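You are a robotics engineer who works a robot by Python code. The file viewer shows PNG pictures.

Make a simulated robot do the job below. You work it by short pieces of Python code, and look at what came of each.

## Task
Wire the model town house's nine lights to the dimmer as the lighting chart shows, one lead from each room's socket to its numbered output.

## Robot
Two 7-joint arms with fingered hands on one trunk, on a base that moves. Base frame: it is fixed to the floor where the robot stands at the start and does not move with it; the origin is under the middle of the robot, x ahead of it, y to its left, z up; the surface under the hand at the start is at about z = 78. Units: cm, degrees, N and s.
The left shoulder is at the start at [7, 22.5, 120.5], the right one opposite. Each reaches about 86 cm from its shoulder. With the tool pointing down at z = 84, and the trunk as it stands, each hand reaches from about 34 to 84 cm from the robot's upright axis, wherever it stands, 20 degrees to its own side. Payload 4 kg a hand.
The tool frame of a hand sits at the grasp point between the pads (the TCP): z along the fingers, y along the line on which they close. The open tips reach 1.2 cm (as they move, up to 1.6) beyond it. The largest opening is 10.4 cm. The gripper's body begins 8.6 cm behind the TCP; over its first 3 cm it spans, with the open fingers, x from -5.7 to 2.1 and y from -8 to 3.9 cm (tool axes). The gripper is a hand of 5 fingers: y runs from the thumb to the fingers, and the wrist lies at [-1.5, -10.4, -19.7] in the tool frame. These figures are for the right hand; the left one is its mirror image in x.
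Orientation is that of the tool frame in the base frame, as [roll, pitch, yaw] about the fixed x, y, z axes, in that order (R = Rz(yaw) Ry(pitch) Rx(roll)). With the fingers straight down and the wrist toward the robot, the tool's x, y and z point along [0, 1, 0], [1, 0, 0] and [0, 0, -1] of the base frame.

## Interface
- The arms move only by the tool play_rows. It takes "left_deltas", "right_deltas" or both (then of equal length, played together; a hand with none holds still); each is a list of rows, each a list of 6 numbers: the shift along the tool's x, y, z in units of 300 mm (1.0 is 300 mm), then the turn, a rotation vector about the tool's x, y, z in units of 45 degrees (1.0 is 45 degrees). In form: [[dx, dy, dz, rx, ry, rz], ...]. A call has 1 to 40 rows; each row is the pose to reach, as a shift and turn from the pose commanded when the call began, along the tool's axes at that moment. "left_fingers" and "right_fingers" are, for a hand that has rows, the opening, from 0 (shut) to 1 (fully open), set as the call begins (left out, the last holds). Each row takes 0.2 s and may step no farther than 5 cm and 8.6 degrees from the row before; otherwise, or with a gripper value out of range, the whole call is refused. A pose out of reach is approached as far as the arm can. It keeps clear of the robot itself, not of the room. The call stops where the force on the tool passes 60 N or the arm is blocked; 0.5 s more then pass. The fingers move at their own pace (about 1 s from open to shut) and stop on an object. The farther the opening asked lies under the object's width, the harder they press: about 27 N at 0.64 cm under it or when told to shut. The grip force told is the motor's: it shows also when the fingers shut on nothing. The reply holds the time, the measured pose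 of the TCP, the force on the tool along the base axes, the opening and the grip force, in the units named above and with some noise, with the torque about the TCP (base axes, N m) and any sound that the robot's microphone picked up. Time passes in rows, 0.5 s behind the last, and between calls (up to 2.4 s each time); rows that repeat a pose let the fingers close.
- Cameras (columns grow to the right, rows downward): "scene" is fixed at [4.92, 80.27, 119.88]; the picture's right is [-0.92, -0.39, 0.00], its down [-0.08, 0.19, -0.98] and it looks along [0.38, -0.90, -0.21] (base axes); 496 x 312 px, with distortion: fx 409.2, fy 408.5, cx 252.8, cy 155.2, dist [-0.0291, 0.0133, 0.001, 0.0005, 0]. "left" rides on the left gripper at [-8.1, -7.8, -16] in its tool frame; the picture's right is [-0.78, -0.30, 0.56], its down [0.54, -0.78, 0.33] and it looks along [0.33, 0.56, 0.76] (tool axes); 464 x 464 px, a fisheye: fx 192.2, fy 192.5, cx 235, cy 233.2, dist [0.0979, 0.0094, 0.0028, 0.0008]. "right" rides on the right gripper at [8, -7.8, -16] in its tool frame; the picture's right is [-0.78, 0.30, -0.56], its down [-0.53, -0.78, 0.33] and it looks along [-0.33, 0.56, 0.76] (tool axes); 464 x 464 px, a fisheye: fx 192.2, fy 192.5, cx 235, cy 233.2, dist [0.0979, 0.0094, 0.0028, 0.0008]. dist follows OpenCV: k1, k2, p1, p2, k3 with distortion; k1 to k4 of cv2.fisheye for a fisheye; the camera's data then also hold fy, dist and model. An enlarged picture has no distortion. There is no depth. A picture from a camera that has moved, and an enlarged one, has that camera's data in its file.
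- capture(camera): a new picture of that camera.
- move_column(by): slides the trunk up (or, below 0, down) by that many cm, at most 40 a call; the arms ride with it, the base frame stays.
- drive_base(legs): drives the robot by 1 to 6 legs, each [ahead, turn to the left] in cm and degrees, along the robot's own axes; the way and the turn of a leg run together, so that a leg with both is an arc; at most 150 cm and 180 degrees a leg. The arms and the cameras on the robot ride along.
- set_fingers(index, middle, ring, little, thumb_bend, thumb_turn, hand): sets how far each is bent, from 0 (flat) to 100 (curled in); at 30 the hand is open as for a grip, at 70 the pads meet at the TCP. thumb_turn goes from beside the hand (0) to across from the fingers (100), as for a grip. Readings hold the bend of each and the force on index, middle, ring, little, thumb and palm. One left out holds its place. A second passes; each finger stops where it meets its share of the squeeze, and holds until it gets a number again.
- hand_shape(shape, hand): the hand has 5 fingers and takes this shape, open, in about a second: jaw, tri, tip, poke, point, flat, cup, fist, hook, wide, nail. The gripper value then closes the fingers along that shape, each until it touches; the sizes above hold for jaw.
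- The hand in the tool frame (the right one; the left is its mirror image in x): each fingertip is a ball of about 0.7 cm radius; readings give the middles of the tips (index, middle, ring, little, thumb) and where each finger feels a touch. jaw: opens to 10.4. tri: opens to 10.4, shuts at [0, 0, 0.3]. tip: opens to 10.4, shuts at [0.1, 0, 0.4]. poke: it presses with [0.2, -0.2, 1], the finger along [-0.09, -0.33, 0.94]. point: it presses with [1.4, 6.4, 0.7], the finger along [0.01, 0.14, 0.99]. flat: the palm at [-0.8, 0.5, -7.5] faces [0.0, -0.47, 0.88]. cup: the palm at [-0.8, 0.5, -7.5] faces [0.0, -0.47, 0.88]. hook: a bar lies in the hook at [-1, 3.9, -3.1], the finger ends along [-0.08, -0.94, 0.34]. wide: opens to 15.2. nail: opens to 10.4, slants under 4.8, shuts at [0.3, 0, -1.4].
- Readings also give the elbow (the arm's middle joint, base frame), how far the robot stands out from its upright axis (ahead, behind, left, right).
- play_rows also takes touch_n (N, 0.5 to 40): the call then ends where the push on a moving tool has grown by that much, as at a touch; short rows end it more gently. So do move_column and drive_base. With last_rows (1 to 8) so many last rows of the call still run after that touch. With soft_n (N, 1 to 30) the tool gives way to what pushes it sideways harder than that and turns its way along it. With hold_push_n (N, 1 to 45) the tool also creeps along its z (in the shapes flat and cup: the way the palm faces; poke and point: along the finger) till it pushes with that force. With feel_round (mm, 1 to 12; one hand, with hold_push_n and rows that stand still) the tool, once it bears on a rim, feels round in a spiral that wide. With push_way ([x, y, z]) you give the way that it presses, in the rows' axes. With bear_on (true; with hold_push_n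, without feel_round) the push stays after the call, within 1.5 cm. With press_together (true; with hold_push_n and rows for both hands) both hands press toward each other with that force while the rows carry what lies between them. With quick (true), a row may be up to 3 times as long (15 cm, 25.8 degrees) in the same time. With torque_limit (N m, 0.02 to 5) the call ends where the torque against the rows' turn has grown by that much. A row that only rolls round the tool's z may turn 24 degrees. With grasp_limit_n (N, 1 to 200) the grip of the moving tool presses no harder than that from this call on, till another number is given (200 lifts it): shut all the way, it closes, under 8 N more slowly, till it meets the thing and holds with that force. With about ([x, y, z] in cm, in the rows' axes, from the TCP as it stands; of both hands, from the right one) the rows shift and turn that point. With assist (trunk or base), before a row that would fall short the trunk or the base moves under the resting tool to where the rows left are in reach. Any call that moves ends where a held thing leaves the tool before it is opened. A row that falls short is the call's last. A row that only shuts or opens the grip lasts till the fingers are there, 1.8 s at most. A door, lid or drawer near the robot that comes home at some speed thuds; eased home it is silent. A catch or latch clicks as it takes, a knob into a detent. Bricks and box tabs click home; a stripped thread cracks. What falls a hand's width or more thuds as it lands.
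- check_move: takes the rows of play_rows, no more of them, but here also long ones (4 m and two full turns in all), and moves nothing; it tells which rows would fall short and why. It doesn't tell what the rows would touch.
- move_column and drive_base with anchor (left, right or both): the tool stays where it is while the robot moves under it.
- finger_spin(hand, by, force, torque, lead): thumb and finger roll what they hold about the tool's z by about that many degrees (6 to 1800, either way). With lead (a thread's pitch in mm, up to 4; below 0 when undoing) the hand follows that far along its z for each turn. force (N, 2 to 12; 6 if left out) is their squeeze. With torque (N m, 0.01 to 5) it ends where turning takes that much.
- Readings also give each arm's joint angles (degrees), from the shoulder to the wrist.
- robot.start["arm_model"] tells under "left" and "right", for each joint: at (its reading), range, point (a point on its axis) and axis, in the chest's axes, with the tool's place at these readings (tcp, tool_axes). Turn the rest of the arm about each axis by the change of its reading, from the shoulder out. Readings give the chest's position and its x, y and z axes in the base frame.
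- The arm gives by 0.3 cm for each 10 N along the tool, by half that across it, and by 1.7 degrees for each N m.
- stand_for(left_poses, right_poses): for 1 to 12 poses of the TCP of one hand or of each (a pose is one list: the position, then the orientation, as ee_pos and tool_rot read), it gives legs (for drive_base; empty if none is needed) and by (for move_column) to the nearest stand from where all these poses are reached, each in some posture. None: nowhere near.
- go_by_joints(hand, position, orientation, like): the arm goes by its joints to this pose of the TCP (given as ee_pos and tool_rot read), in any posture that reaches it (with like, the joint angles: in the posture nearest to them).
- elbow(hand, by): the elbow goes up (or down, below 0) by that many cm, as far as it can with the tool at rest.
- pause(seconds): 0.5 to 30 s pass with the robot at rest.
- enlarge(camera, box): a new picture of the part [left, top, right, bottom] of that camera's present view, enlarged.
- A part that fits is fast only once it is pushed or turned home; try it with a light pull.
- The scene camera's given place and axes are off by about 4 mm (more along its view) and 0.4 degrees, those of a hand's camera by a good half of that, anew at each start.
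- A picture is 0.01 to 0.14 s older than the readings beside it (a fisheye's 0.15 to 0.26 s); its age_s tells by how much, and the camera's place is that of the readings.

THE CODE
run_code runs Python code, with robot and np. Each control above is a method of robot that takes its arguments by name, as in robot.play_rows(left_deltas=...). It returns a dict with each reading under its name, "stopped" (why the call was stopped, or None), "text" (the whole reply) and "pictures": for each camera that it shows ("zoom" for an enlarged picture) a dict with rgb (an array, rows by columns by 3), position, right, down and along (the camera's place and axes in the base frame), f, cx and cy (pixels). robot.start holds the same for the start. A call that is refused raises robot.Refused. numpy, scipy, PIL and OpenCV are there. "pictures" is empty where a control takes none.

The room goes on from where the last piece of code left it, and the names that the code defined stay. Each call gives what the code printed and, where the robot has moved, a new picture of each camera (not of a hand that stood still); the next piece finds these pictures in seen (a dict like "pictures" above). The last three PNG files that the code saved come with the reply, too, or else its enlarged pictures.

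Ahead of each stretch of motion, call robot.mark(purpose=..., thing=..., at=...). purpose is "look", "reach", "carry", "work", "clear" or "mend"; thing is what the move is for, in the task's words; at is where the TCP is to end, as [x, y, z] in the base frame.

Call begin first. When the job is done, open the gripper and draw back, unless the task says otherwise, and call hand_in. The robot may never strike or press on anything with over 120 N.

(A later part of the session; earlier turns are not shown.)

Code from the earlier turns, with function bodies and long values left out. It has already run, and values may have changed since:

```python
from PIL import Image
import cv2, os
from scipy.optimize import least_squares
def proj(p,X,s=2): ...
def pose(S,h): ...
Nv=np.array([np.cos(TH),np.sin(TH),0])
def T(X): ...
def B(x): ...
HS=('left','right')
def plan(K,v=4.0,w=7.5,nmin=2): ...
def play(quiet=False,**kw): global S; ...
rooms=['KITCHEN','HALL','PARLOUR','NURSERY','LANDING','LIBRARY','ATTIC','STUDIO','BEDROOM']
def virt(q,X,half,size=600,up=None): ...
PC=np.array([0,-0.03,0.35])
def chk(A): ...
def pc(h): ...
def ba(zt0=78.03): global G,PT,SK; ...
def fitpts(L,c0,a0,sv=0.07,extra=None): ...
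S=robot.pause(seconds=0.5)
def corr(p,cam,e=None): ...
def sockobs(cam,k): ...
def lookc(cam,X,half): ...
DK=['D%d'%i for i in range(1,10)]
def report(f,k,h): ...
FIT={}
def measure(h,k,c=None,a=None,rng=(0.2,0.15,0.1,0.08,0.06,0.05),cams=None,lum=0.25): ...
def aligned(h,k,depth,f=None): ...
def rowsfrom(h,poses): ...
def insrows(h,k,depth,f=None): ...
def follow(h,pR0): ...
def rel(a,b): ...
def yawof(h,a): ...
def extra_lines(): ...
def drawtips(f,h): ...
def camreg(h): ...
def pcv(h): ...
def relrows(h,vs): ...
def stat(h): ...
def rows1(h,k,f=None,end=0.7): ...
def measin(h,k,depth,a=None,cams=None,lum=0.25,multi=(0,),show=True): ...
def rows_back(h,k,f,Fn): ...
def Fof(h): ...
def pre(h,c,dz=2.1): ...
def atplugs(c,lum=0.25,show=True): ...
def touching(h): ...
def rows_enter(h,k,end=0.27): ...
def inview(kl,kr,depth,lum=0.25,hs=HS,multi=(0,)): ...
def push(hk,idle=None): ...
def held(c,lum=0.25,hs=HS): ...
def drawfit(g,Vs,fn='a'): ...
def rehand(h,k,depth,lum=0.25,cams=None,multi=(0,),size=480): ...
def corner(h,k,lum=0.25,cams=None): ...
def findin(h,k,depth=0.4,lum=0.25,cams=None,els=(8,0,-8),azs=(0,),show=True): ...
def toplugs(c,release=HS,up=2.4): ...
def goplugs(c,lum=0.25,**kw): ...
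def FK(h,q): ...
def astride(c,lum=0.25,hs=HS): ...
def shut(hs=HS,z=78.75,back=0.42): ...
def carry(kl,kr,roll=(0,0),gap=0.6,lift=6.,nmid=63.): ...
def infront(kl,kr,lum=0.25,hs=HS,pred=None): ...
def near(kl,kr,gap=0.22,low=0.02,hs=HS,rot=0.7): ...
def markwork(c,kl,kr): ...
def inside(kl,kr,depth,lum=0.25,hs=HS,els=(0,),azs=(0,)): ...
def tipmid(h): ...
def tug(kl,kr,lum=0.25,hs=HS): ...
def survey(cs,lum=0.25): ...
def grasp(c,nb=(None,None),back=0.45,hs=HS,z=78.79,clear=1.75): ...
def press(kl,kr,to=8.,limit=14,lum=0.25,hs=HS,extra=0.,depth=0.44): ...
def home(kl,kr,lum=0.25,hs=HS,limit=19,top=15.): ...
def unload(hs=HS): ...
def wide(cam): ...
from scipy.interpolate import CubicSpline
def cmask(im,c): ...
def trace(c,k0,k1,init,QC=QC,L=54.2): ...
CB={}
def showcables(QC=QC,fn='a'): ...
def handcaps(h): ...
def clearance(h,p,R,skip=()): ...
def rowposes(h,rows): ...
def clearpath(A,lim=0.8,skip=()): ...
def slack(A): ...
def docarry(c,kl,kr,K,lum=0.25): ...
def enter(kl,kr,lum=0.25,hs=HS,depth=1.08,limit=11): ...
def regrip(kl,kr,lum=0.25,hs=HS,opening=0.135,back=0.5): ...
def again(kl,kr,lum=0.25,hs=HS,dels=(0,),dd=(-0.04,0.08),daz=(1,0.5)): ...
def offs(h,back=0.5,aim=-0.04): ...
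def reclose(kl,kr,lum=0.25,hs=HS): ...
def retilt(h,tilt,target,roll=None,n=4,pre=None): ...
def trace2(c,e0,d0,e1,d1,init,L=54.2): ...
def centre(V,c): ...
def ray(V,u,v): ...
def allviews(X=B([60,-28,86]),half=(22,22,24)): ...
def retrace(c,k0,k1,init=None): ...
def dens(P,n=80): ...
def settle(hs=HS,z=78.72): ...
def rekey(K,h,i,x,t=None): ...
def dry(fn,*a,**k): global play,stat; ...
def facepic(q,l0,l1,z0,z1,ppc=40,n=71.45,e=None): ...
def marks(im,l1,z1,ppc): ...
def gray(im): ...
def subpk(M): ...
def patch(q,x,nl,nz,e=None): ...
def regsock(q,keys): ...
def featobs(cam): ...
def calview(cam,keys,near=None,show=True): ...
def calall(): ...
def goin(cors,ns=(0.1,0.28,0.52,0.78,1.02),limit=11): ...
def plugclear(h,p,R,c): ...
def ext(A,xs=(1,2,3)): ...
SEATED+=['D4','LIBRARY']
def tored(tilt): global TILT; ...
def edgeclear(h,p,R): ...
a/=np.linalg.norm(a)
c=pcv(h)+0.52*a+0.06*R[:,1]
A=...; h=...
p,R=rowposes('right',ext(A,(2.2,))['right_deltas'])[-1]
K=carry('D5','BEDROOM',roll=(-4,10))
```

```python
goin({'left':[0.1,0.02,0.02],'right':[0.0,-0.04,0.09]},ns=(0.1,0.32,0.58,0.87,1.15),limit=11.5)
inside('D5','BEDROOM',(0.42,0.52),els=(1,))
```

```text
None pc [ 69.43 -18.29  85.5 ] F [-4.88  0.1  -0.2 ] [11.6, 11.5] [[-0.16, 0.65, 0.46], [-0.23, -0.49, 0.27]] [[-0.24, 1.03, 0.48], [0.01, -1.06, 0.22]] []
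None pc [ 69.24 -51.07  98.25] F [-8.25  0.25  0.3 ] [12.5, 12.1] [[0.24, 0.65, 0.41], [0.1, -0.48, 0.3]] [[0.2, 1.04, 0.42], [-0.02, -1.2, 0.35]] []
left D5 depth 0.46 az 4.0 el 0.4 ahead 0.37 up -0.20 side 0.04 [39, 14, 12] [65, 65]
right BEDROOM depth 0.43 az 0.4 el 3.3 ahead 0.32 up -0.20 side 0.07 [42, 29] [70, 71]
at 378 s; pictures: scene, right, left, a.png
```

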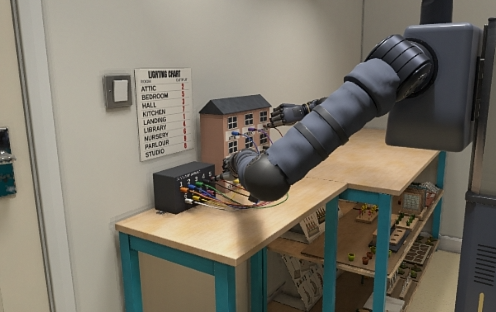

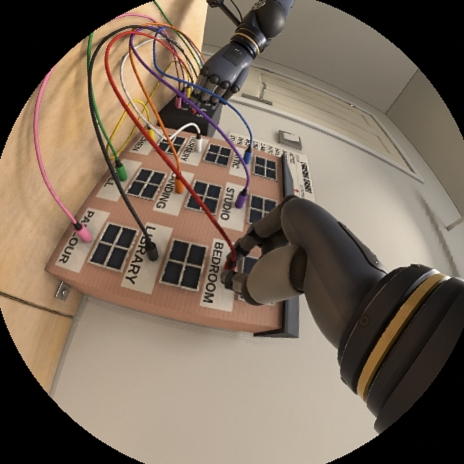

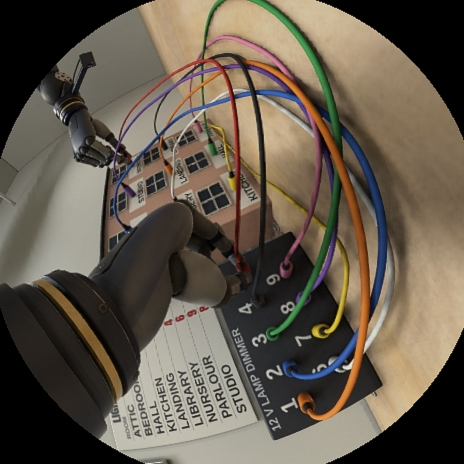

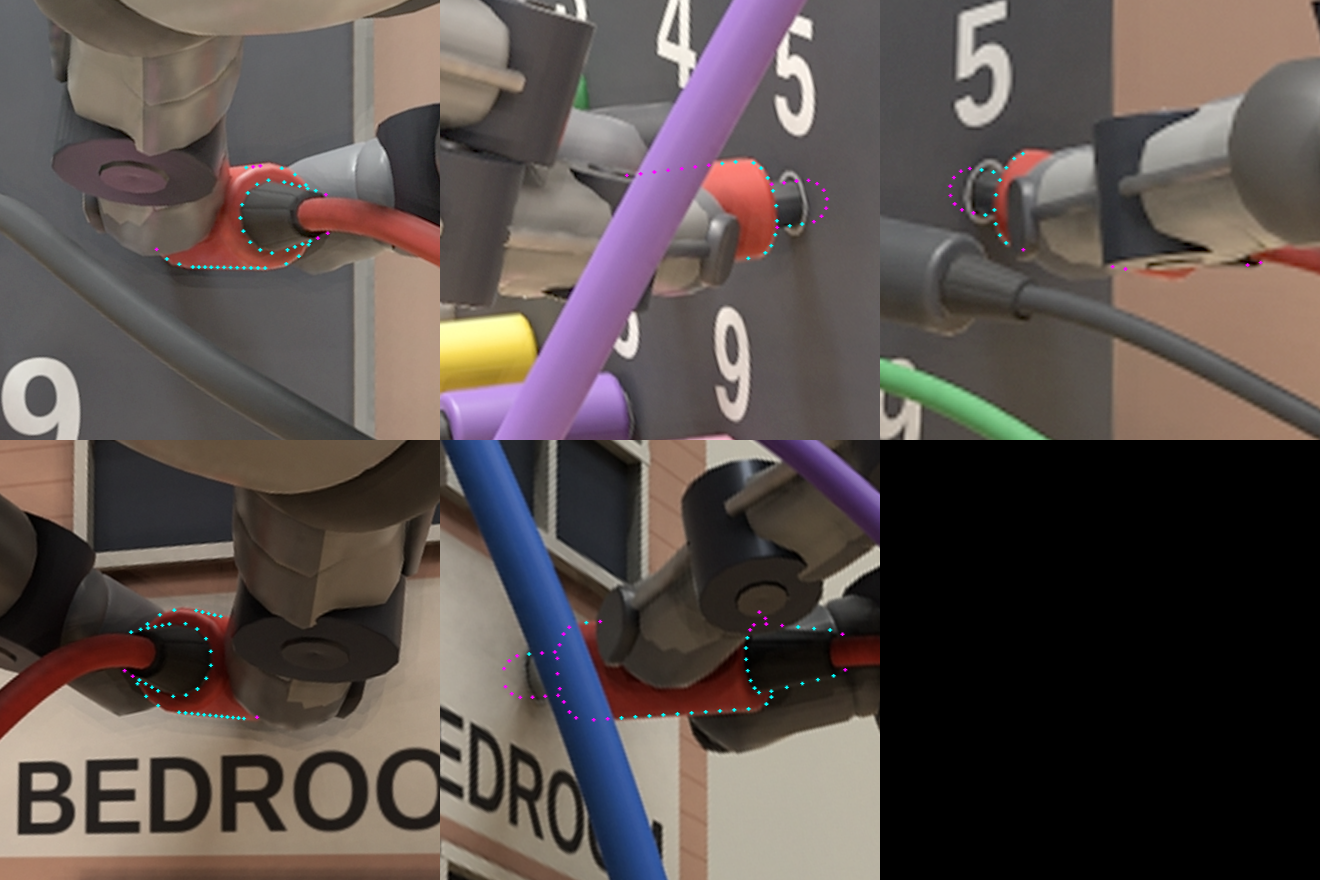

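```python
play(quiet=True,left_deltas=relrows('left',[[0.15,0.06,-0.01],[0.36,0.11,-0.02],[0.58,0.14,-0.02],[0.8,0.16,-0.02],[0.8,0.16,-0.02]]),right_deltas=relrows('right',[[0.06,0,0.05],[0.18,-0.01,0.09],[0.35,-0.02,0.11],[0.55,-0.03,0.12],[0.55,-0.03,0.12]]),grasp_limit_n=13)
for h in HS:stat(h)
inside('D5','BEDROOM',(0.55,0.97),els=(1,))
```

```text
None pc [ 70.   -18.27  85.38] F [-11.29  -0.36   1.8 ] [12.9, 13.8] [[-0.2, 0.68, 0.35], [-0.29, -0.54, 0.33]] [[-0.15, 1.09, 0.45], [-0.22, -1.04, 0.28]] ['heard: snap, snap']
None pc [ 69.87 -51.15  98.42] F [-7.32  0.71  0.2 ] [13.0, 12.5] [[0.12, 0.76, 0.48], [0.17, -0.51, 0.34]] [[0.12, 0.97, 0.38], [0.03, -0.97, 0.24]] ['heard: snap, snap']
left D5 depth 1.01 az 5.6 el 0.9 ahead 0.28 up -0.24 side 0.04 [33, 15, 11] [50, 59]
right BEDROOM depth 0.84 az -1.5 el -0.3 ahead 0.30 up -0.25 side 0.11 [40, 33] [59, 73]
at 379 s; pictures: scene, right, left, a.png
```

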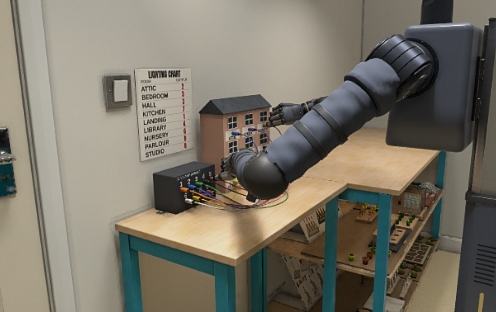

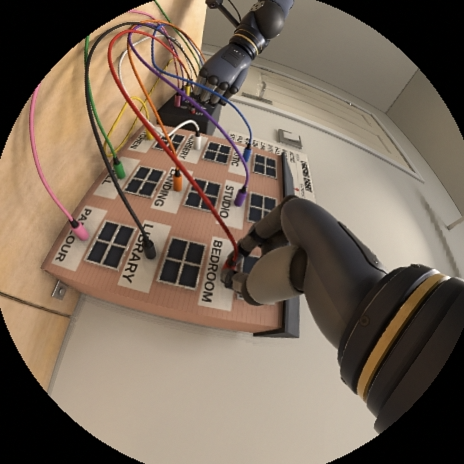

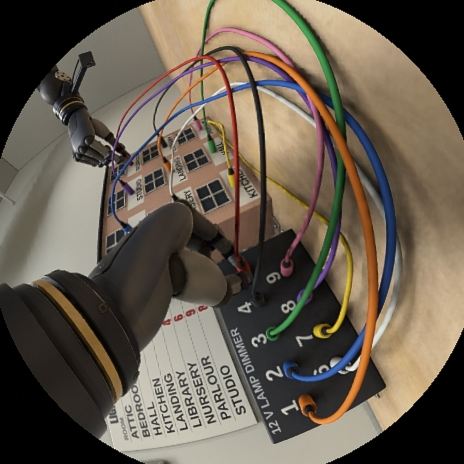

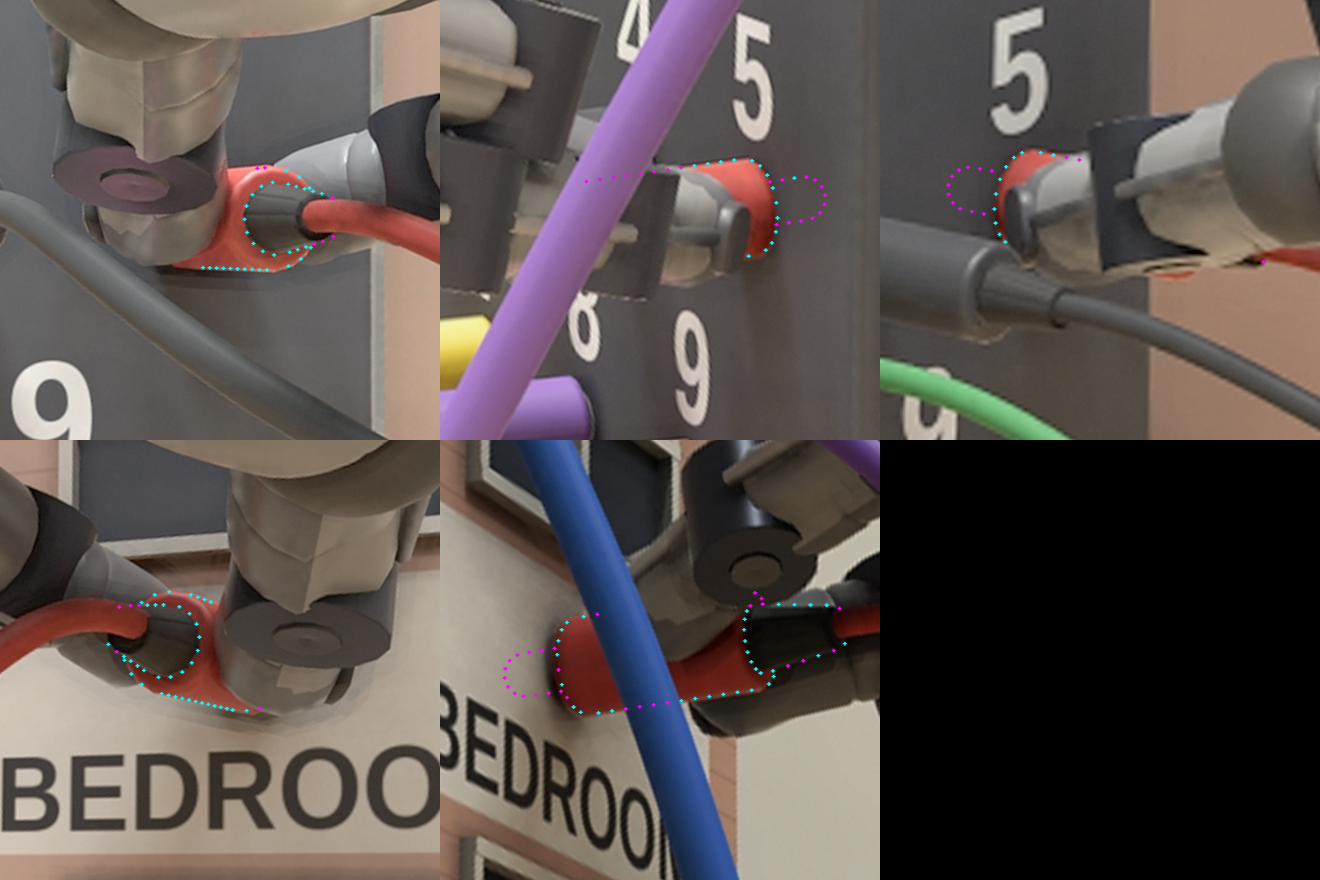

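```python
for k in('STUDIO','LANDING','LIBRARY','PARLOUR','HALL','BEDROOM'):
    try:f=findin('right',k,(0.85,0.95),0.6 if k=='LIBRARY' else 0.25,els=(0,))
    except Exception as e:print(k,e)
ims=[]
for cam,k in(('left','BEDROOM'),('left','STUDIO'),('left','LANDING'),('left','HALL'),('right','STUDIO'),('right','LANDING'),('right','ATTIC'),('scene','BEDROOM')):
    X=SK[k]-0.9*Nv;q=lookc(cam,X,2.8);V=virt(q,X,2.0,440);ims.append(V['rgb'])
Image.fromarray(np.vstack([np.hstack(ims[:4]),np.hstack(ims[4:])])).save('a.png')
```

```text
right STUDIO depth 0.94 az -0.7 el -1.6 ahead 0.30 up -1.96 side 9.90 [58, 52] [110, 110]
right LANDING depth 0.95 az -0.7 el 1.0 ahead 0.16 up -10.32 side 8.41 [54, 49] [103, 103]
right LIBRARY depth 1.01 az -1.7 el 0.2 ahead 0.44 up -8.52 side -1.40 [49, 37] [85, 86]
right PARLOUR depth 0.87 az 0.1 el -1.7 ahead 0.85 up -16.70 side -2.91 [56, 51] [107, 106]
right HALL depth 0.89 az 1.5 el 2.1 ahead 0.01 up -18.59 side 6.87 [56, 54] [109, 110]
right BEDROOM depth 0.84 az -1.5 el -0.3 ahead 0.30 up -0.25 side 0.11 [39, 33] [72, 72]
at 379 s; pictures: a.png
```

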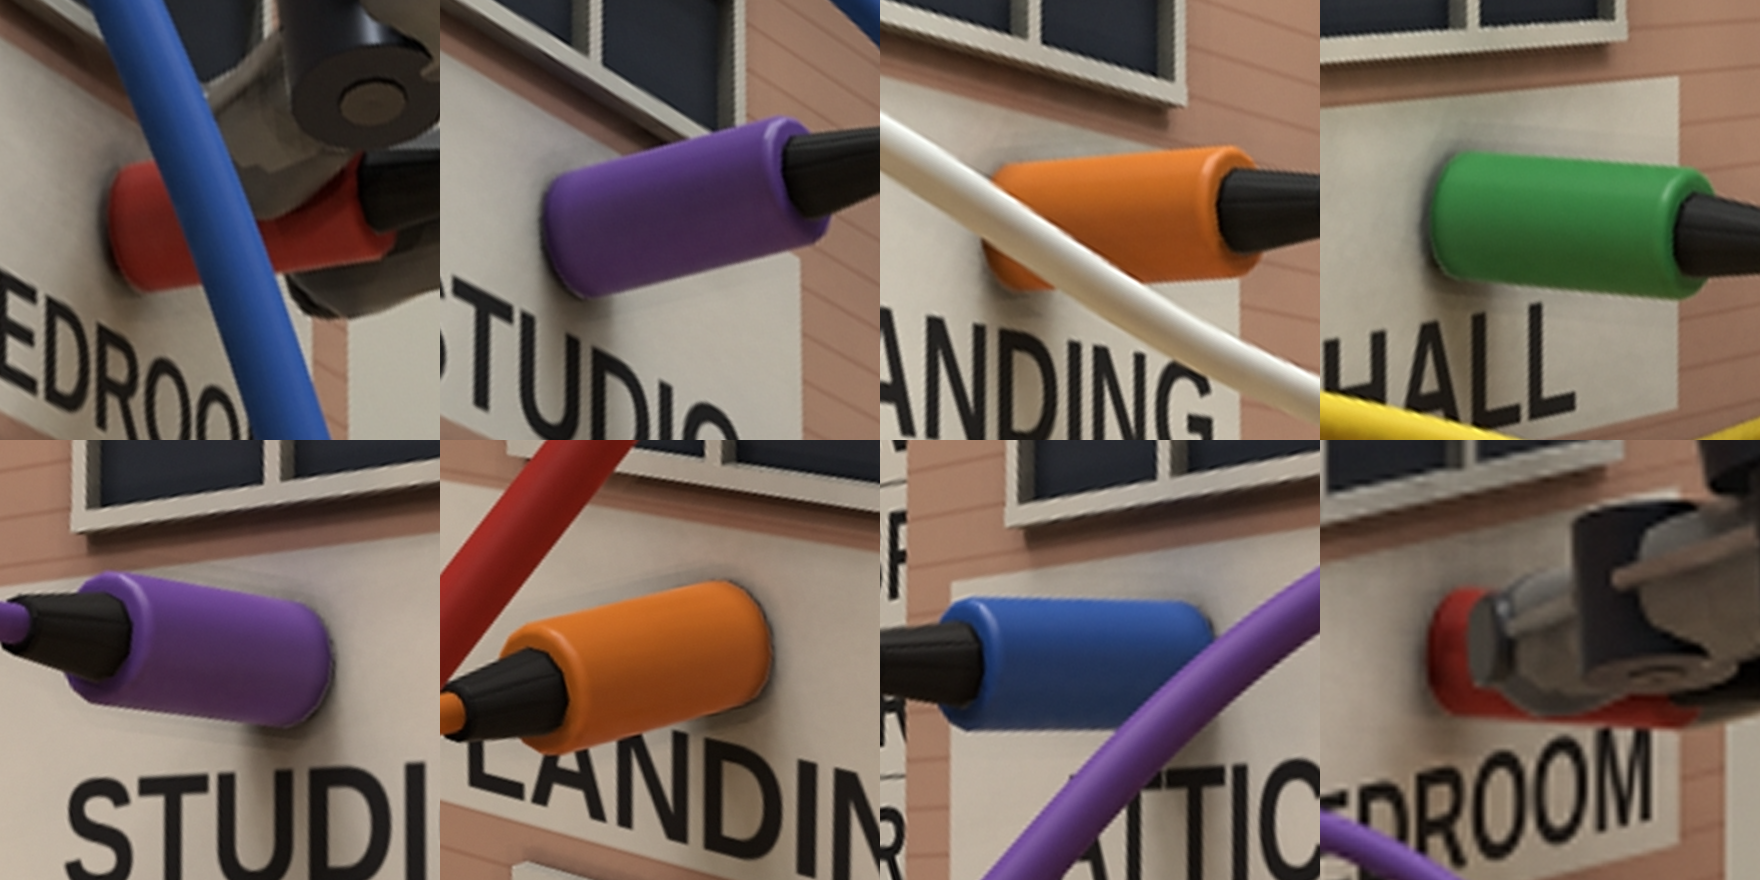

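```python
play(quiet=True,right_deltas=relrows('right',[[0.15,-0.02,0],[0.36,-0.03,0],[0.36,-0.03,0]]),left_deltas=relrows('left',[[-0.3,0,0],[-0.6,0,0.02],[-0.6,0,0.02]]),grasp_limit_n=13)
for h in HS:stat(h)
inside('D5','BEDROOM',(0.88,0.98),els=(0,))
```

```text
None pc [ 69.96 -18.3   85.4 ] F [-2.61 -1.35  0.1 ] [13.0, 11.0] [[-0.09, 0.69, 0.36], [-0.08, -0.37, 0.26]] [[-0.15, 1.09, 0.45], [0.02, -1.03, 0.26]] []
None pc [ 70.19 -51.06  98.52] F [-10.83   0.53   2.6 ] [13.9, 13.6] [[0.52, 0.62, 0.43], [0.15, -0.62, 0.36]] [[0.54, 0.94, 0.43], [0.03, -0.97, 0.24]] []
left D5 depth 1.03 az 4.1 el -0.0 ahead 0.45 up -0.19 side 0.07 [37, 16, 11] [64, 64]
right BEDROOM depth 0.98 az -1.4 el 0.9 ahead 0.13 up -0.33 side 0.07 [42, 30] [72, 72]
at 381 s; pictures: scene, right, a.png
```

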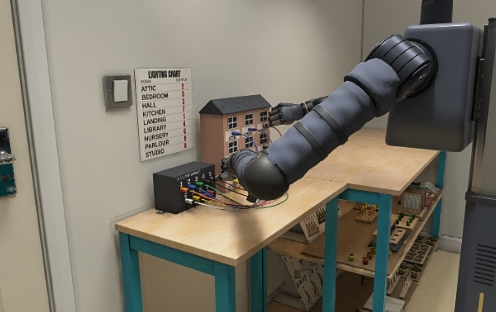

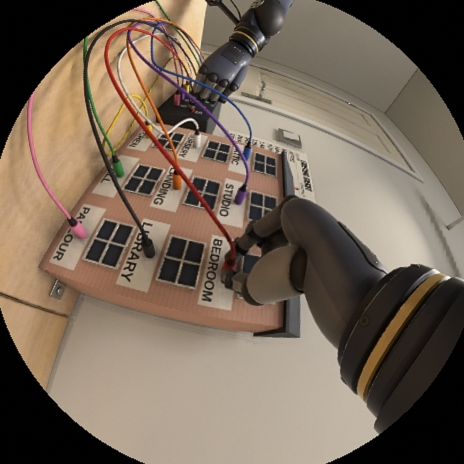

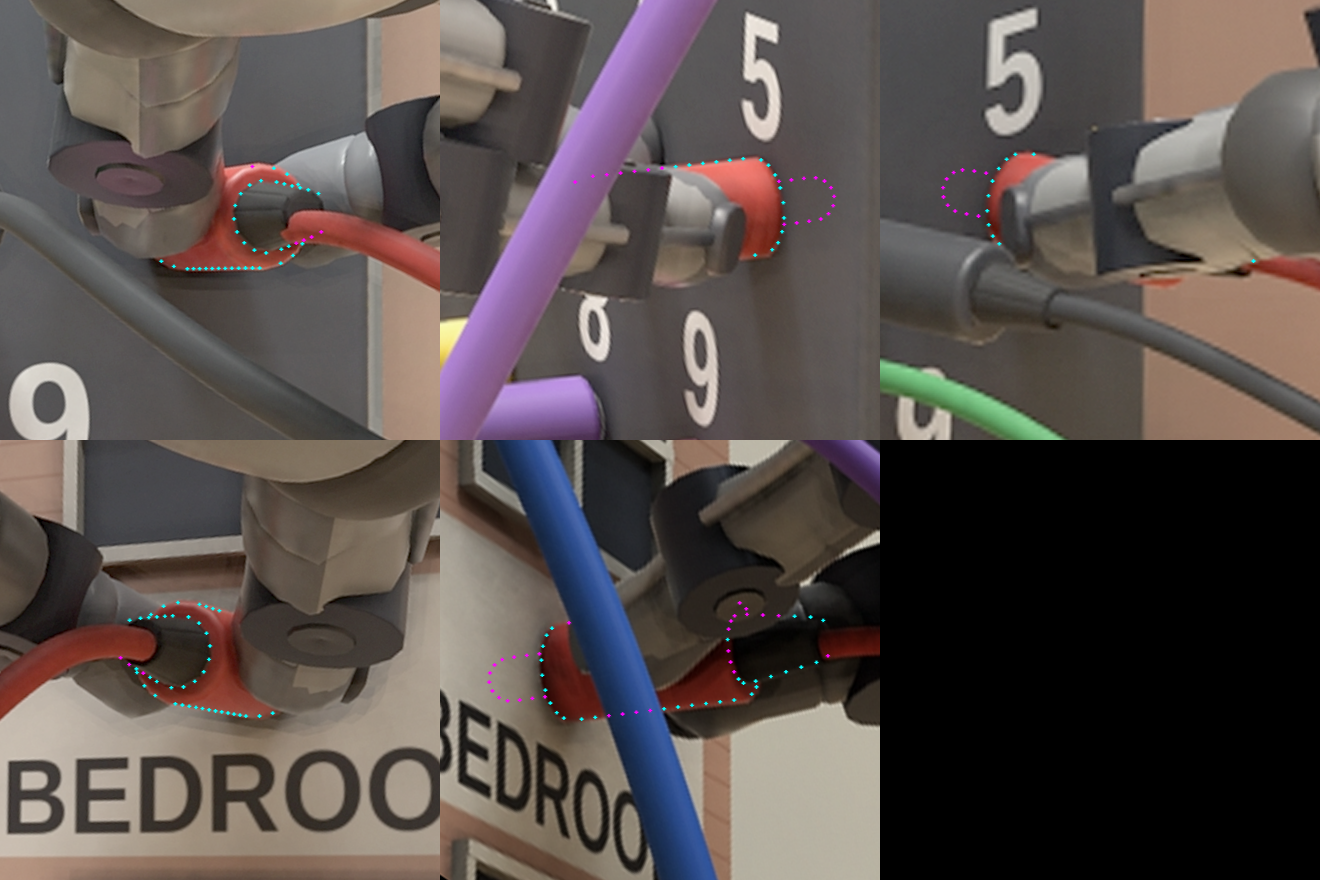

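```python
SEATED+=['D5','BEDROOM']
def depths(keys,cams,fn='a',size=300):
    ims=[];out={};keep=dict(FIT)
    for k in keys:
        lum=0.6 if k in('D4','LIBRARY','D6','NURSERY') else 0.25
        try:f=findin('right',k,(0.8,0.9,1.0),lum,cams=cams,els=(0,),show=False)
        except Exception as e:print(k,e);continue
        a=T(f['a']);out[k]=f['depth'];print(k,'depth %.2f az %.1f el %.1f'%(f['depth'],np.degrees(np.arctan2(a[1],a[0])),np.degrees(np.arcsin(a[2]))),f['n'])
        ims.append(np.hstack([cv2.resize(i,(size,size),interpolation=cv2.INTER_AREA) for i in f['ims']]))
    FIT.update(keep)
    nc=2 if len(cams)==3 else 3
    while len(ims)%nc:ims.append(np.zeros_like(ims[0]))
    Image.fromarray(np.vstack([np.hstack(ims[i:i+nc]) for i in range(0,len(ims),nc)])).save(fn+'.png');return out
DD=depths(DK,['left','right','scene'],'a');DH=depths(rooms,['right','left','scene'],'b')
```

```text
D1 depth 0.86 az -0.5 el 1.5 [49, 0, 42]
D2 depth 0.88 az -2.9 el 4.1 [47, 0, 44]
D3 depth 0.97 az 1.4 el -0.6 [29, 0, 51]
D4 depth 1.01 az -1.8 el 0.2 [32, 6, 20]
D5 depth 1.03 az 4.0 el 0.1 [36, 16, 11]
D6 depth 0.82 az 0.1 el -0.2 [23, 13, 44]
D7 depth 0.90 az -2.0 el 1.8 [54, 33, 45]
D8 depth 0.85 az -0.5 el 1.0 [27, 28, 48]
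D9 depth 0.96 az -0.3 el 0.1 [57, 44, 38]
KITCHEN depth 0.89 az 0.3 el 2.1 [15, 44, 27]
HALL depth 0.90 az 1.5 el 2.1 [56, 53, 0]
PARLOUR depth 0.87 az 0.2 el -1.6 [57, 50, 0]
NURSERY depth 0.91 az -0.3 el 2.5 [31, 15, 11]
LANDING depth 0.96 az 0.5 el 0.4 [39, 51, 5]
LIBRARY depth 1.01 az -2.2 el 0.1 [49, 36, 30]
ATTIC depth 0.91 az 0.1 el 2.2 [49, 29, 58]
STUDIO depth 0.94 az -0.5 el -1.6 [57, 52, 56]
BEDROOM depth 0.97 az -0.9 el 0.8 [43, 34, 23]
at 381 s; pictures: a.png, b.png
```

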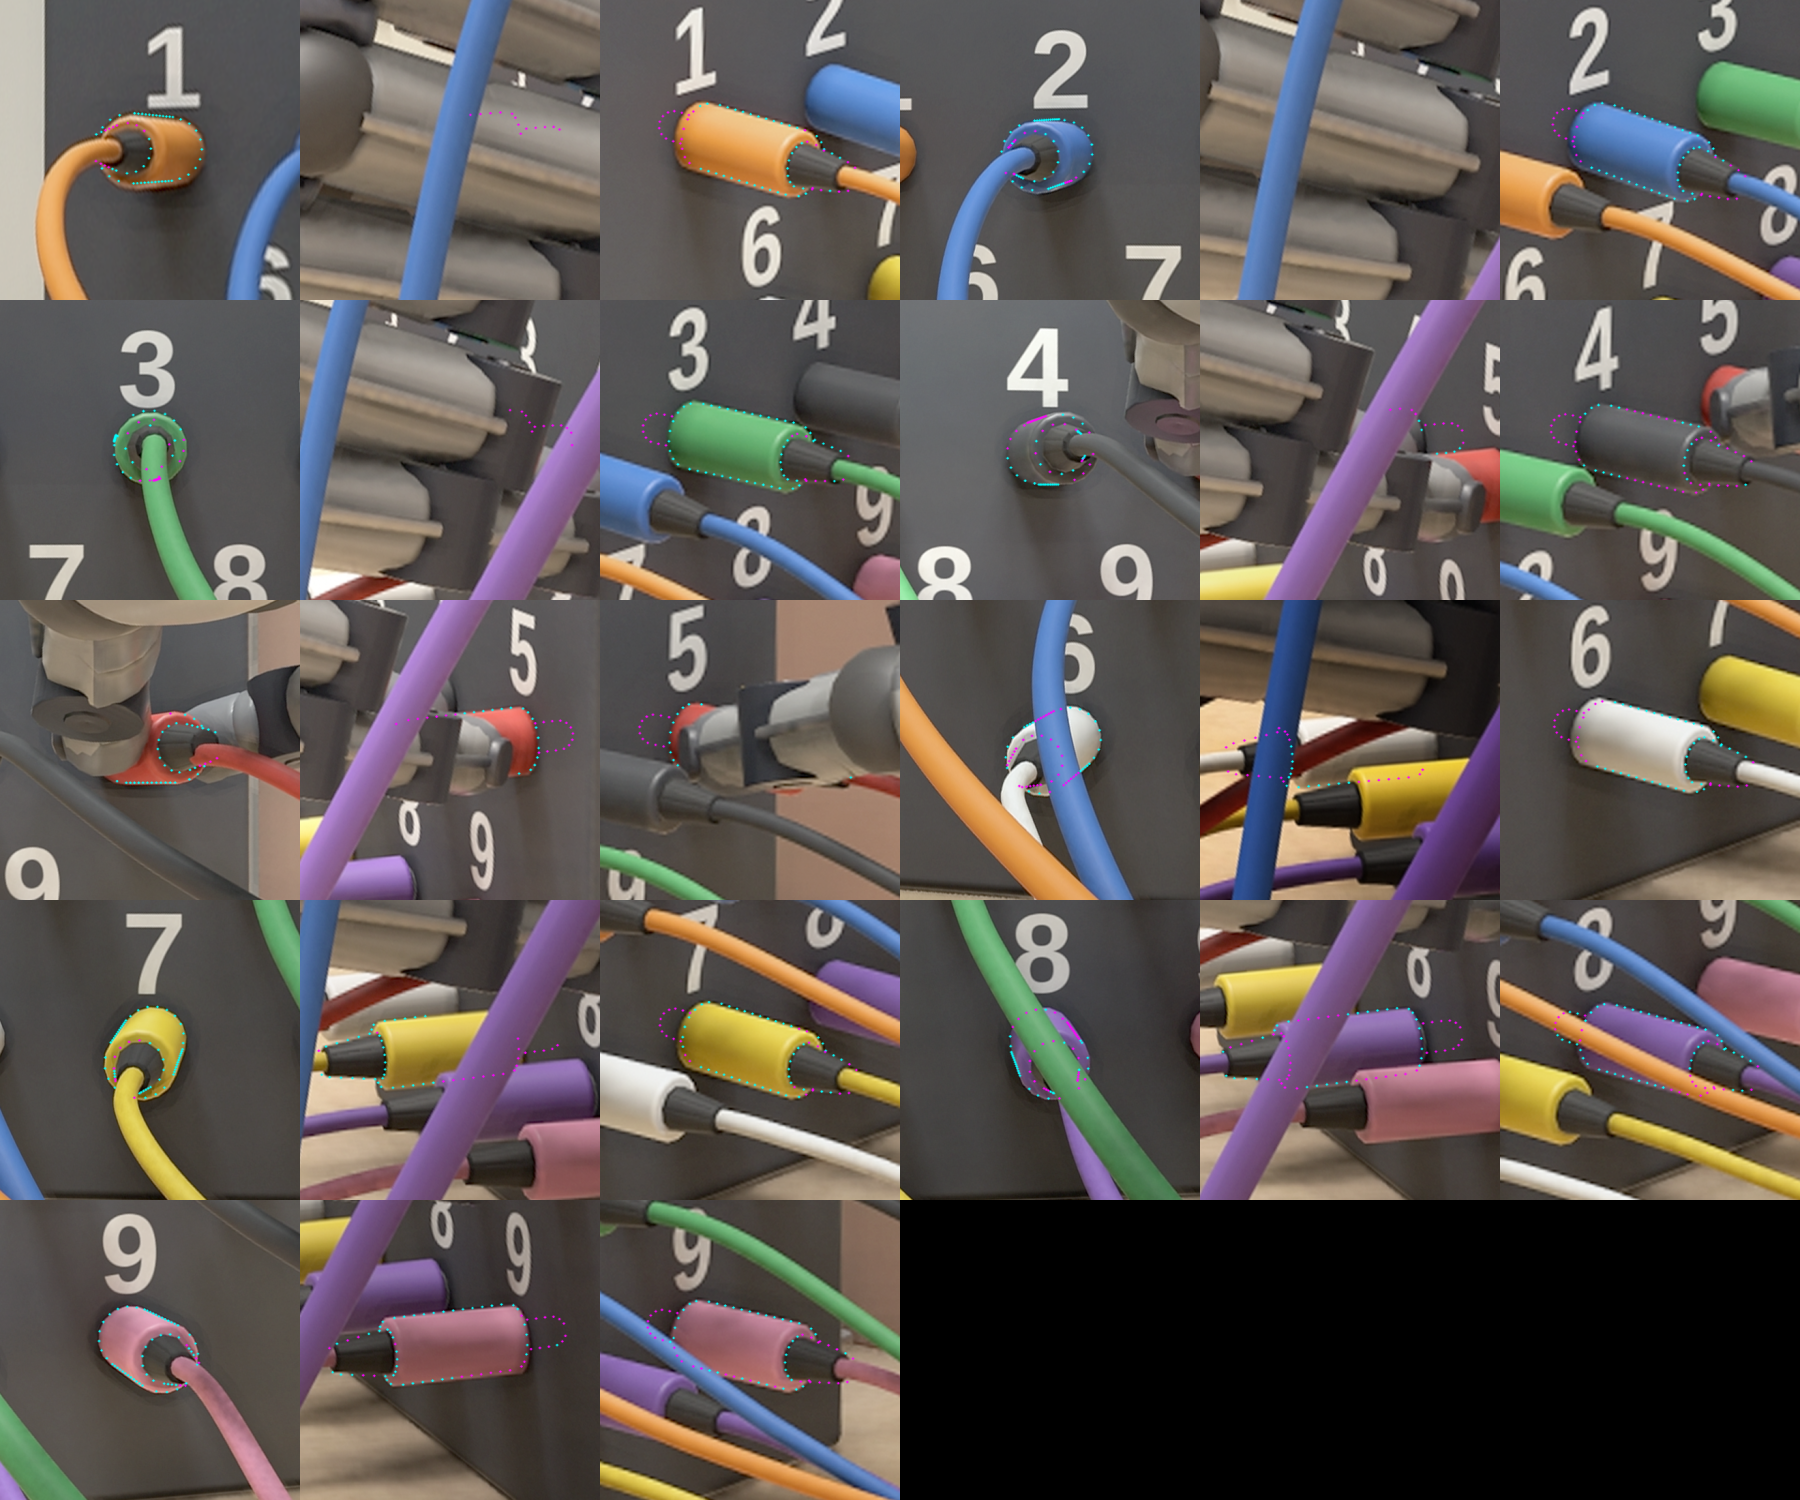

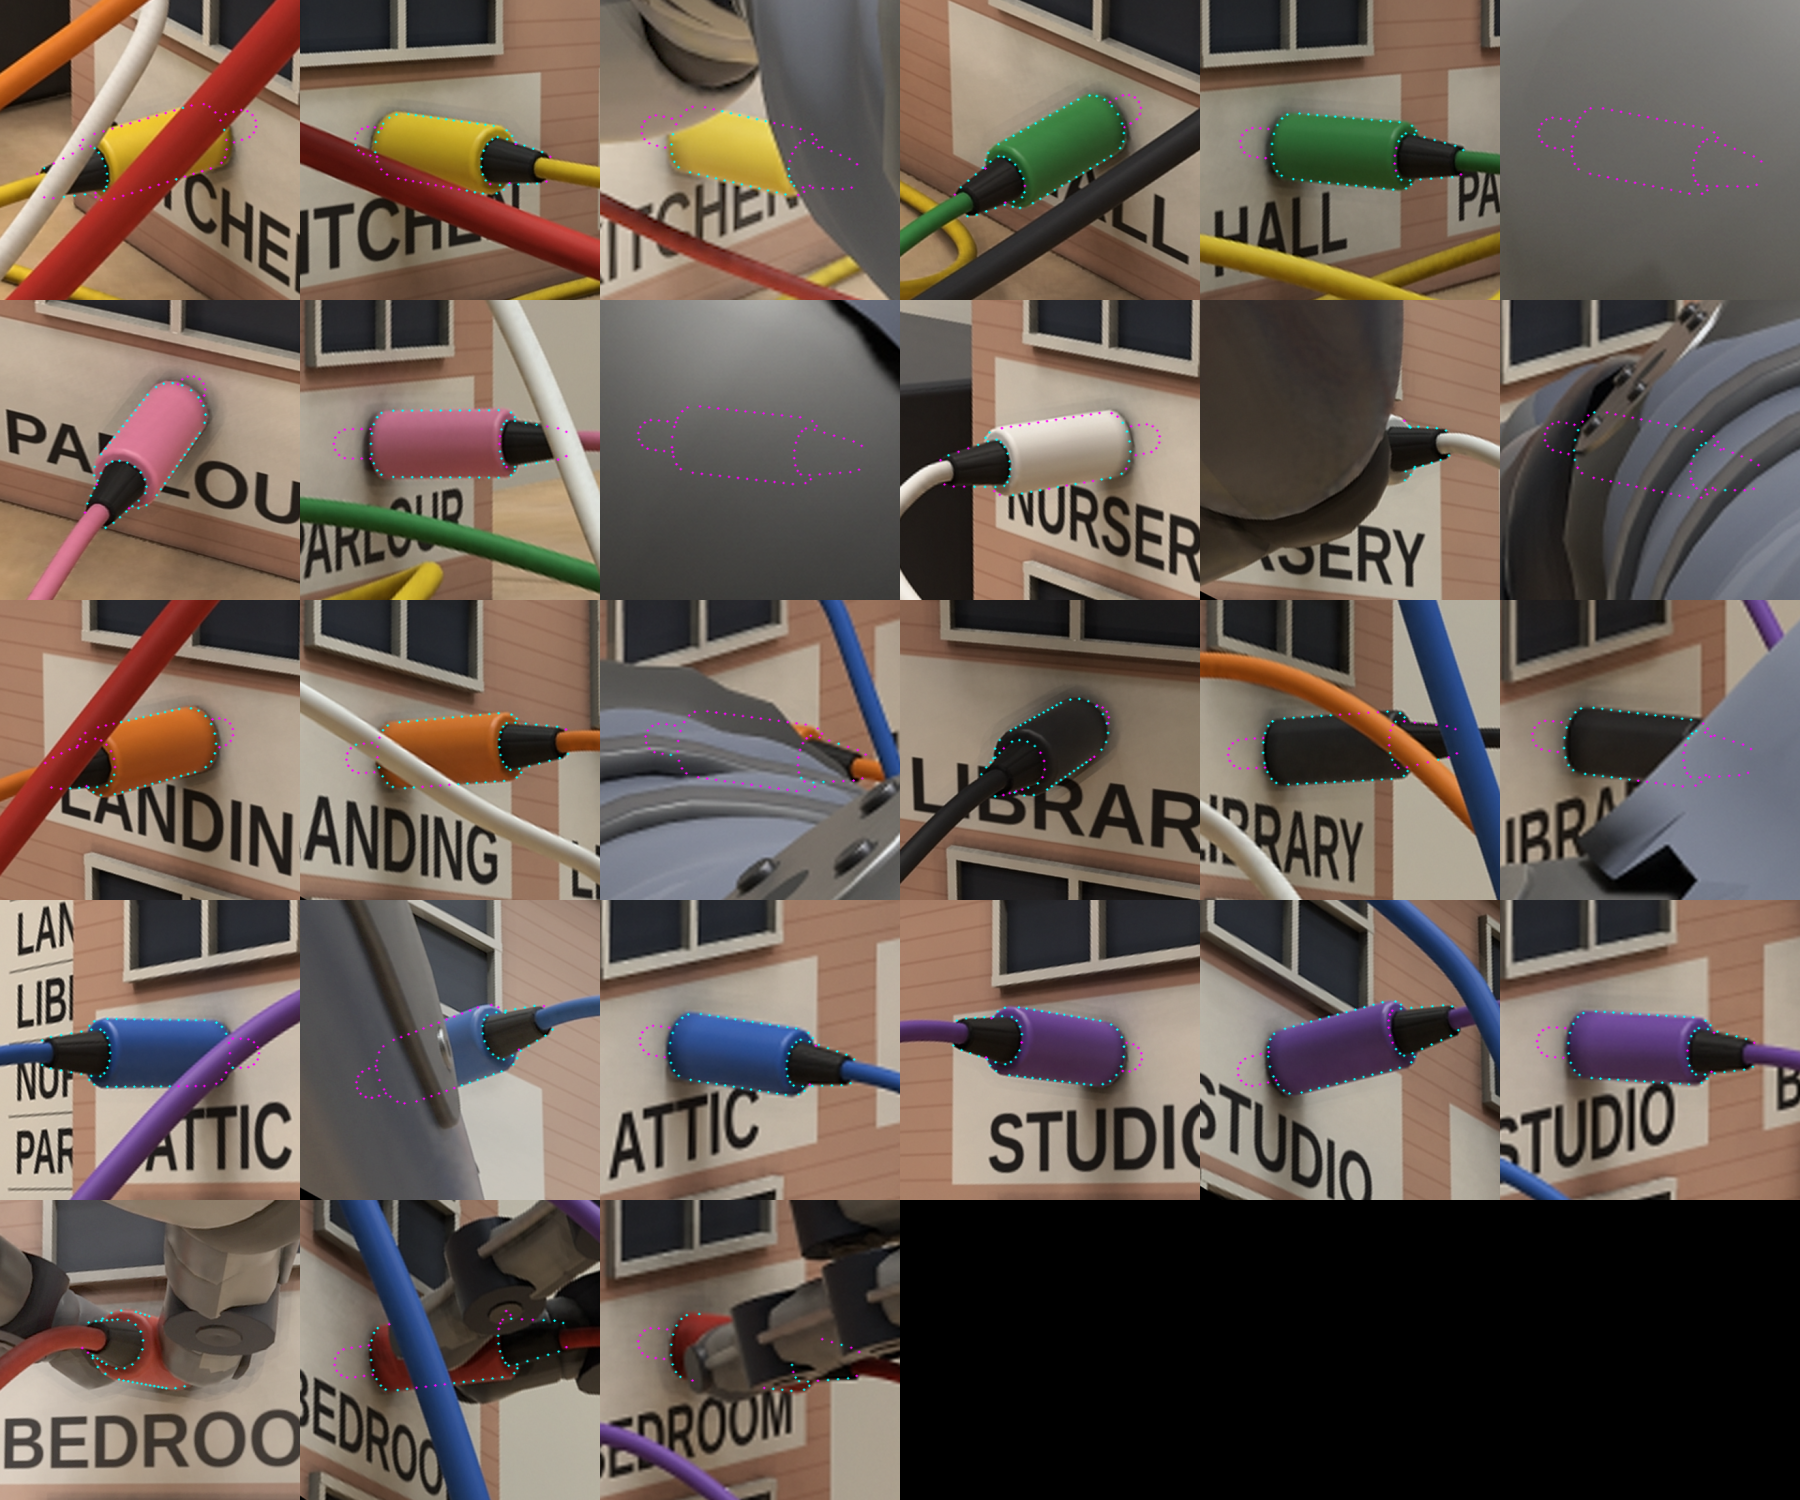

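```python
QV={'left':[lookc('left',B(x),r) for x,r in(([62,-14,81],9),([58,-32,84],13),([63,-42,92],14))],
    'right':[lookc('right',B(x),r) for x,r in(([62,-14,82],12),([58,-32,83],13),([63,-45,84],10),([63,-38,92],10))],
    'scene':[lookc('scene',B(x),r) for x,r in(([62,-14,82],13),([62,-40,90],16))]}
ims=[q['rgb'] for c in QV for q in QV[c]];ims=[cv2.resize(i,(500,500)) for i in ims]
Image.fromarray(np.vstack([np.hstack(ims[i:i+3]) for i in(0,3,6)])).save('a.png')
print([q['rgb'].shape for c in QV for q in QV[c]])
```

```text
[(464, 464, 3), (464, 464, 3), (464, 464, 3), (464, 464, 3), (464, 464, 3), (464, 464, 3), (464, 464, 3), (312, 496, 3), (312, 496, 3)]
at 381 s; pictures: a.png
```

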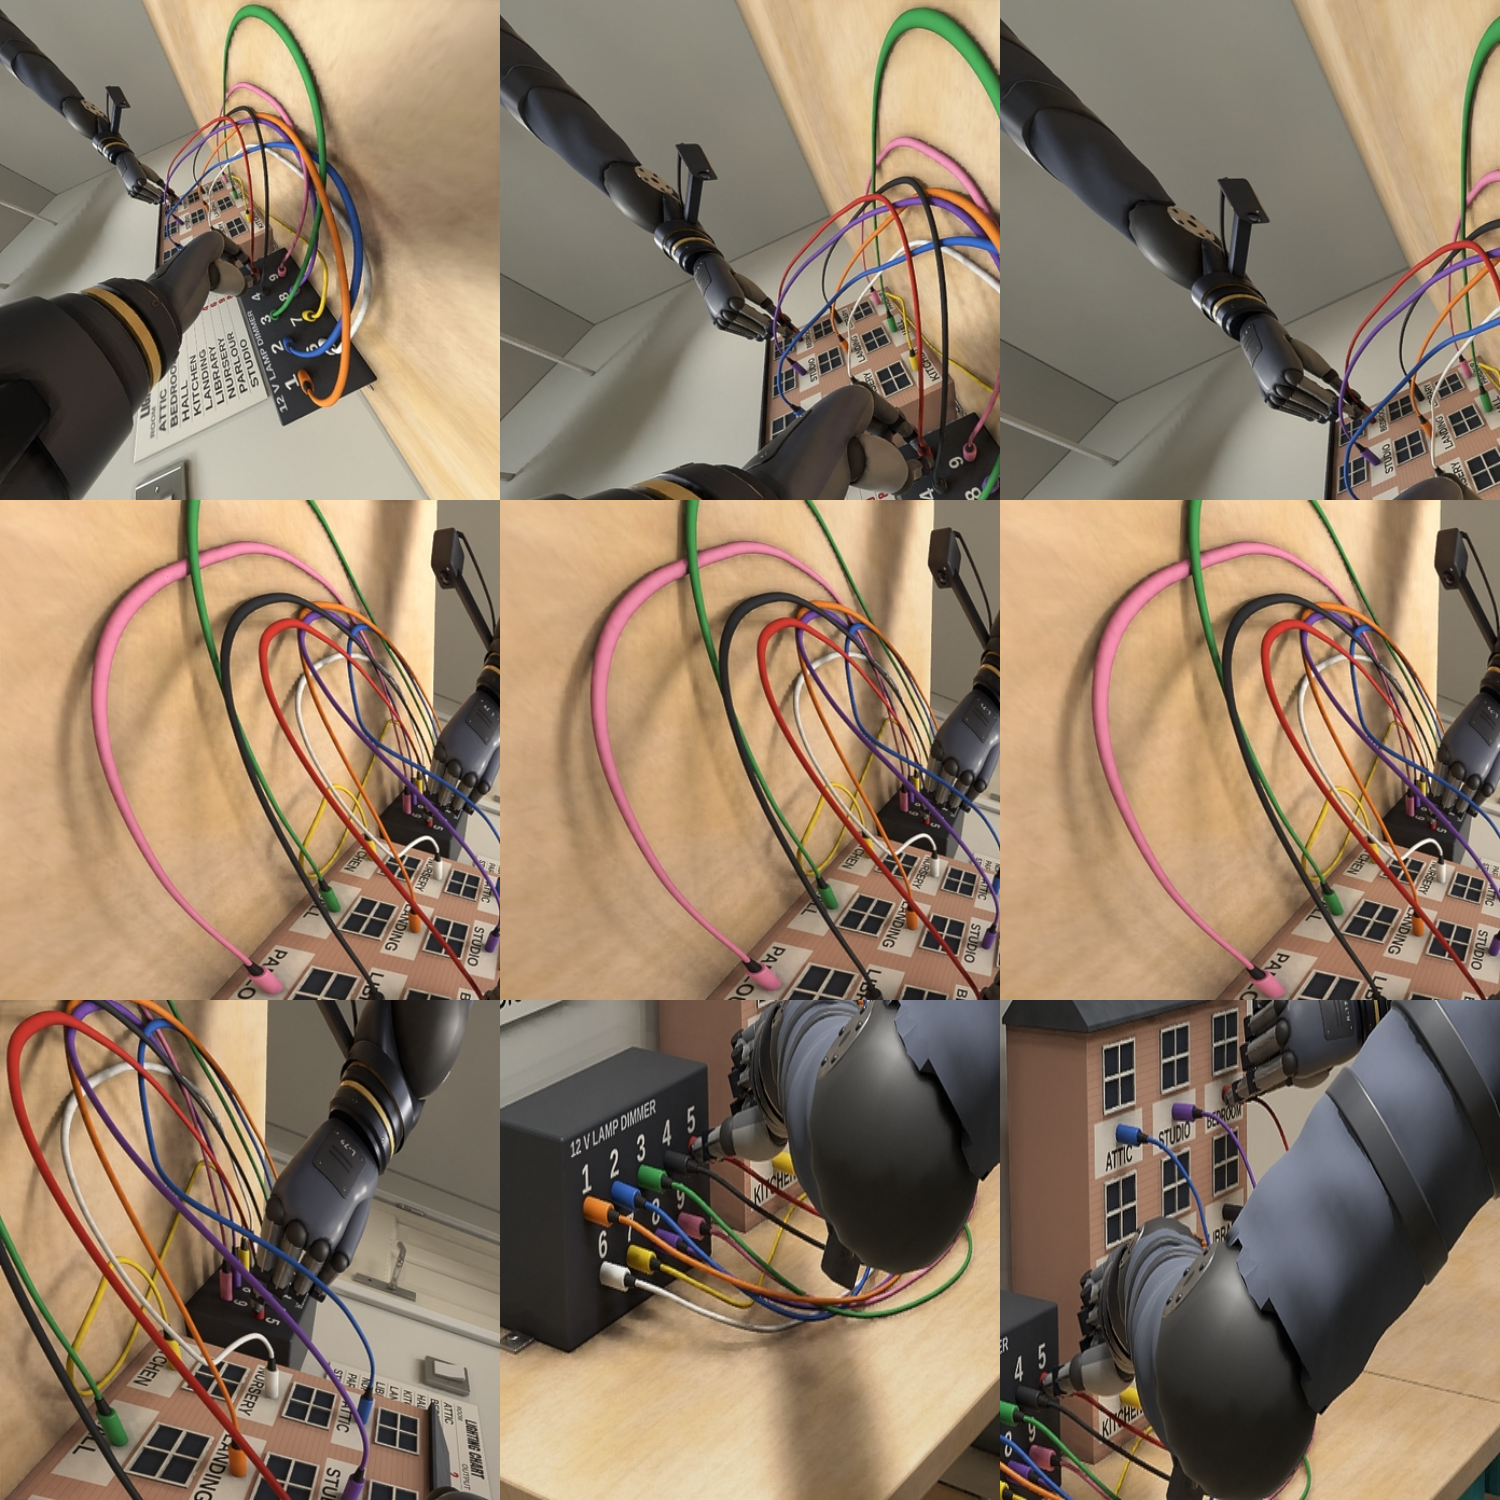

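```python
from scipy.ndimage import distance_transform_edt as edt, map_coordinates, maximum_filter
VW=[wide('left'),wide('right'),QV['left'][0],QV['left'][1],QV['right'][0],QV['right'][3],QV['scene'][0],QV['scene'][1]]
def cmask(im,c):
    H=cv2.cvtColor(cv2.GaussianBlur(im,(0,0),0.6),cv2.COLOR_RGB2HSV).astype(int);h,s,v=H[...,0]*2,H[...,1],H[...,2]
    m={'green':(h>90)&(h<160)&(s>60),'blue':(h>200)&(h<235)&(s>105),'purple':(h>255)&(h<305)&(s>60),'pink':(h>325)&(h<358)&(s>60)&(s<165)&(v>110),
       'red':((h>352)|(h<10))&(s>160),'orange':(h>14)&(h<32)&(s>168),'yellow':(h>40)&(h<60)&(s>150),'white':(s<62)&(v>150),'black':(s<90)&(v<85)}[c]
    d=edt(m)
    if c in('white','black'):m=m&(maximum_filter(d,9)<5.5);d=edt(m)
    return m&(d>=maximum_filter(d,3)-0.5)
ENDS=dict(orange=('D1','LANDING'),blue=('D2','ATTIC'),green=('D3','HALL'),black=('D4','LIBRARY'),red=('D5','BEDROOM'),white=('D6','NURSERY'),yellow=('D7','KITCHEN'),purple=('D8','STUDIO'),pink=('D9','PARLOUR'))
CB['red']=dens([[68,-18.2,85.2],[63,-20,83.8],[58.5,-24,82],[56,-31,81.3],[56,-38,83.5],[57.5,-44,88],[60.5,-48,93],[64,-50.2,96.7],[68,-50.9,98.2]])
CB['yellow']=dens([[68,-9.7,81.2],[64,-10.5,80.2],[62,-13,78.6],[64,-18,78.3],[67,-26,78.3],[69.5,-34,78.3],[70,-39,78.3],[68,-39,78.6],[65.5,-35,79.8],[65.5,-32,81],[68,-30.9,81.4]])
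PW=[corr(q,q['cam']) for q in VW]
def fitcable(c,nc=14):
    DT=[edt(~cmask(q['rgb'],c)) for q in VW];P0=dens(CB[c],nc+2)
    e0,e1=[T(SK[k])-[3.3,0,0.05] for k in ENDS[c]];t=np.linspace(0,1,nc+2);tt=np.linspace(0,1,70)
    def curve(x):return CubicSpline(t,np.vstack([e0,x.reshape(-1,3),e1]))(tt)
    def res(x,sc):
        P=curve(x);X=B(P);r=[]
        for q,V,D in zip(VW,PW,DT):
            uv=proj(V,X,1);d=X-V['position'];dist=np.linalg.norm(d,axis=1);ok=(uv[:,0]>1)&(uv[:,0]<D.shape[1]-2)&(uv[:,1]>1)&(uv[:,1]<D.shape[0]-2)&(d@V['along']>0.25*dist)
            e=map_coordinates(D,[uv[:,1],uv[:,0]],order=1,mode='nearest')*dist/V['f']*((d@V['along']/dist)**1.5 if V.get('model')!='fisheye' else 1)
            r.append(np.where(ok,e/np.sqrt(e*e+sc*sc),0.8))
        seg=np.linalg.norm(np.diff(P,axis=0),axis=1)
        r+=[(seg-seg.mean())*4,np.diff(P,2,axis=0).ravel()*2.5,np.minimum(0,P[:,2]-78.23)*4,[(seg.sum()-54.5)*0.3],(x-P0[1:-1].ravel())*0.04]
        return np.concatenate(r)
    x=P0[1:-1].ravel()
    for sc in(1.5,0.7,0.3):x=least_squares(res,x,args=(sc,),max_nfev=40,diff_step=None).x
    P=curve(x);print(c,'len %.1f'%np.linalg.norm(np.diff(P,axis=0),axis=1).sum());return P
CF={c:fitcable(c) for c in ENDS}
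def drawc(idx=(2,3,4,5,6,7)):
    ims=[]
    for i in idx:
        im=cv2.resize(VW[i]['rgb'],None,fx=1.4,fy=1.4,interpolation=cv2.INTER_CUBIC)
        for c in CF:
            X=B(CF[c]);X=X[(X-PW[i]['position'])@PW[i]['along']>1]
            for u in proj(PW[i],X,1.4):cv2.circle(im,(int(round(u[0])),int(round(u[1]))),1,(0,255,255),-1)
        o=np.zeros((650,650,3),np.uint8);o[:im.shape[0],:min(650,im.shape[1])]=im[:650,:650];ims.append(o)
    Image.fromarray(np.vstack([np.hstack(ims[:3]),np.hstack(ims[3:])])).save('a.png')
drawc()
```

```text
orange len 54.2
blue len 54.3
green len 54.4
black len 55.5
red len 54.3
white len 57.2
yellow len 49.7
purple len 54.4
pink len 54.5
at 381 s; pictures: a.png
```

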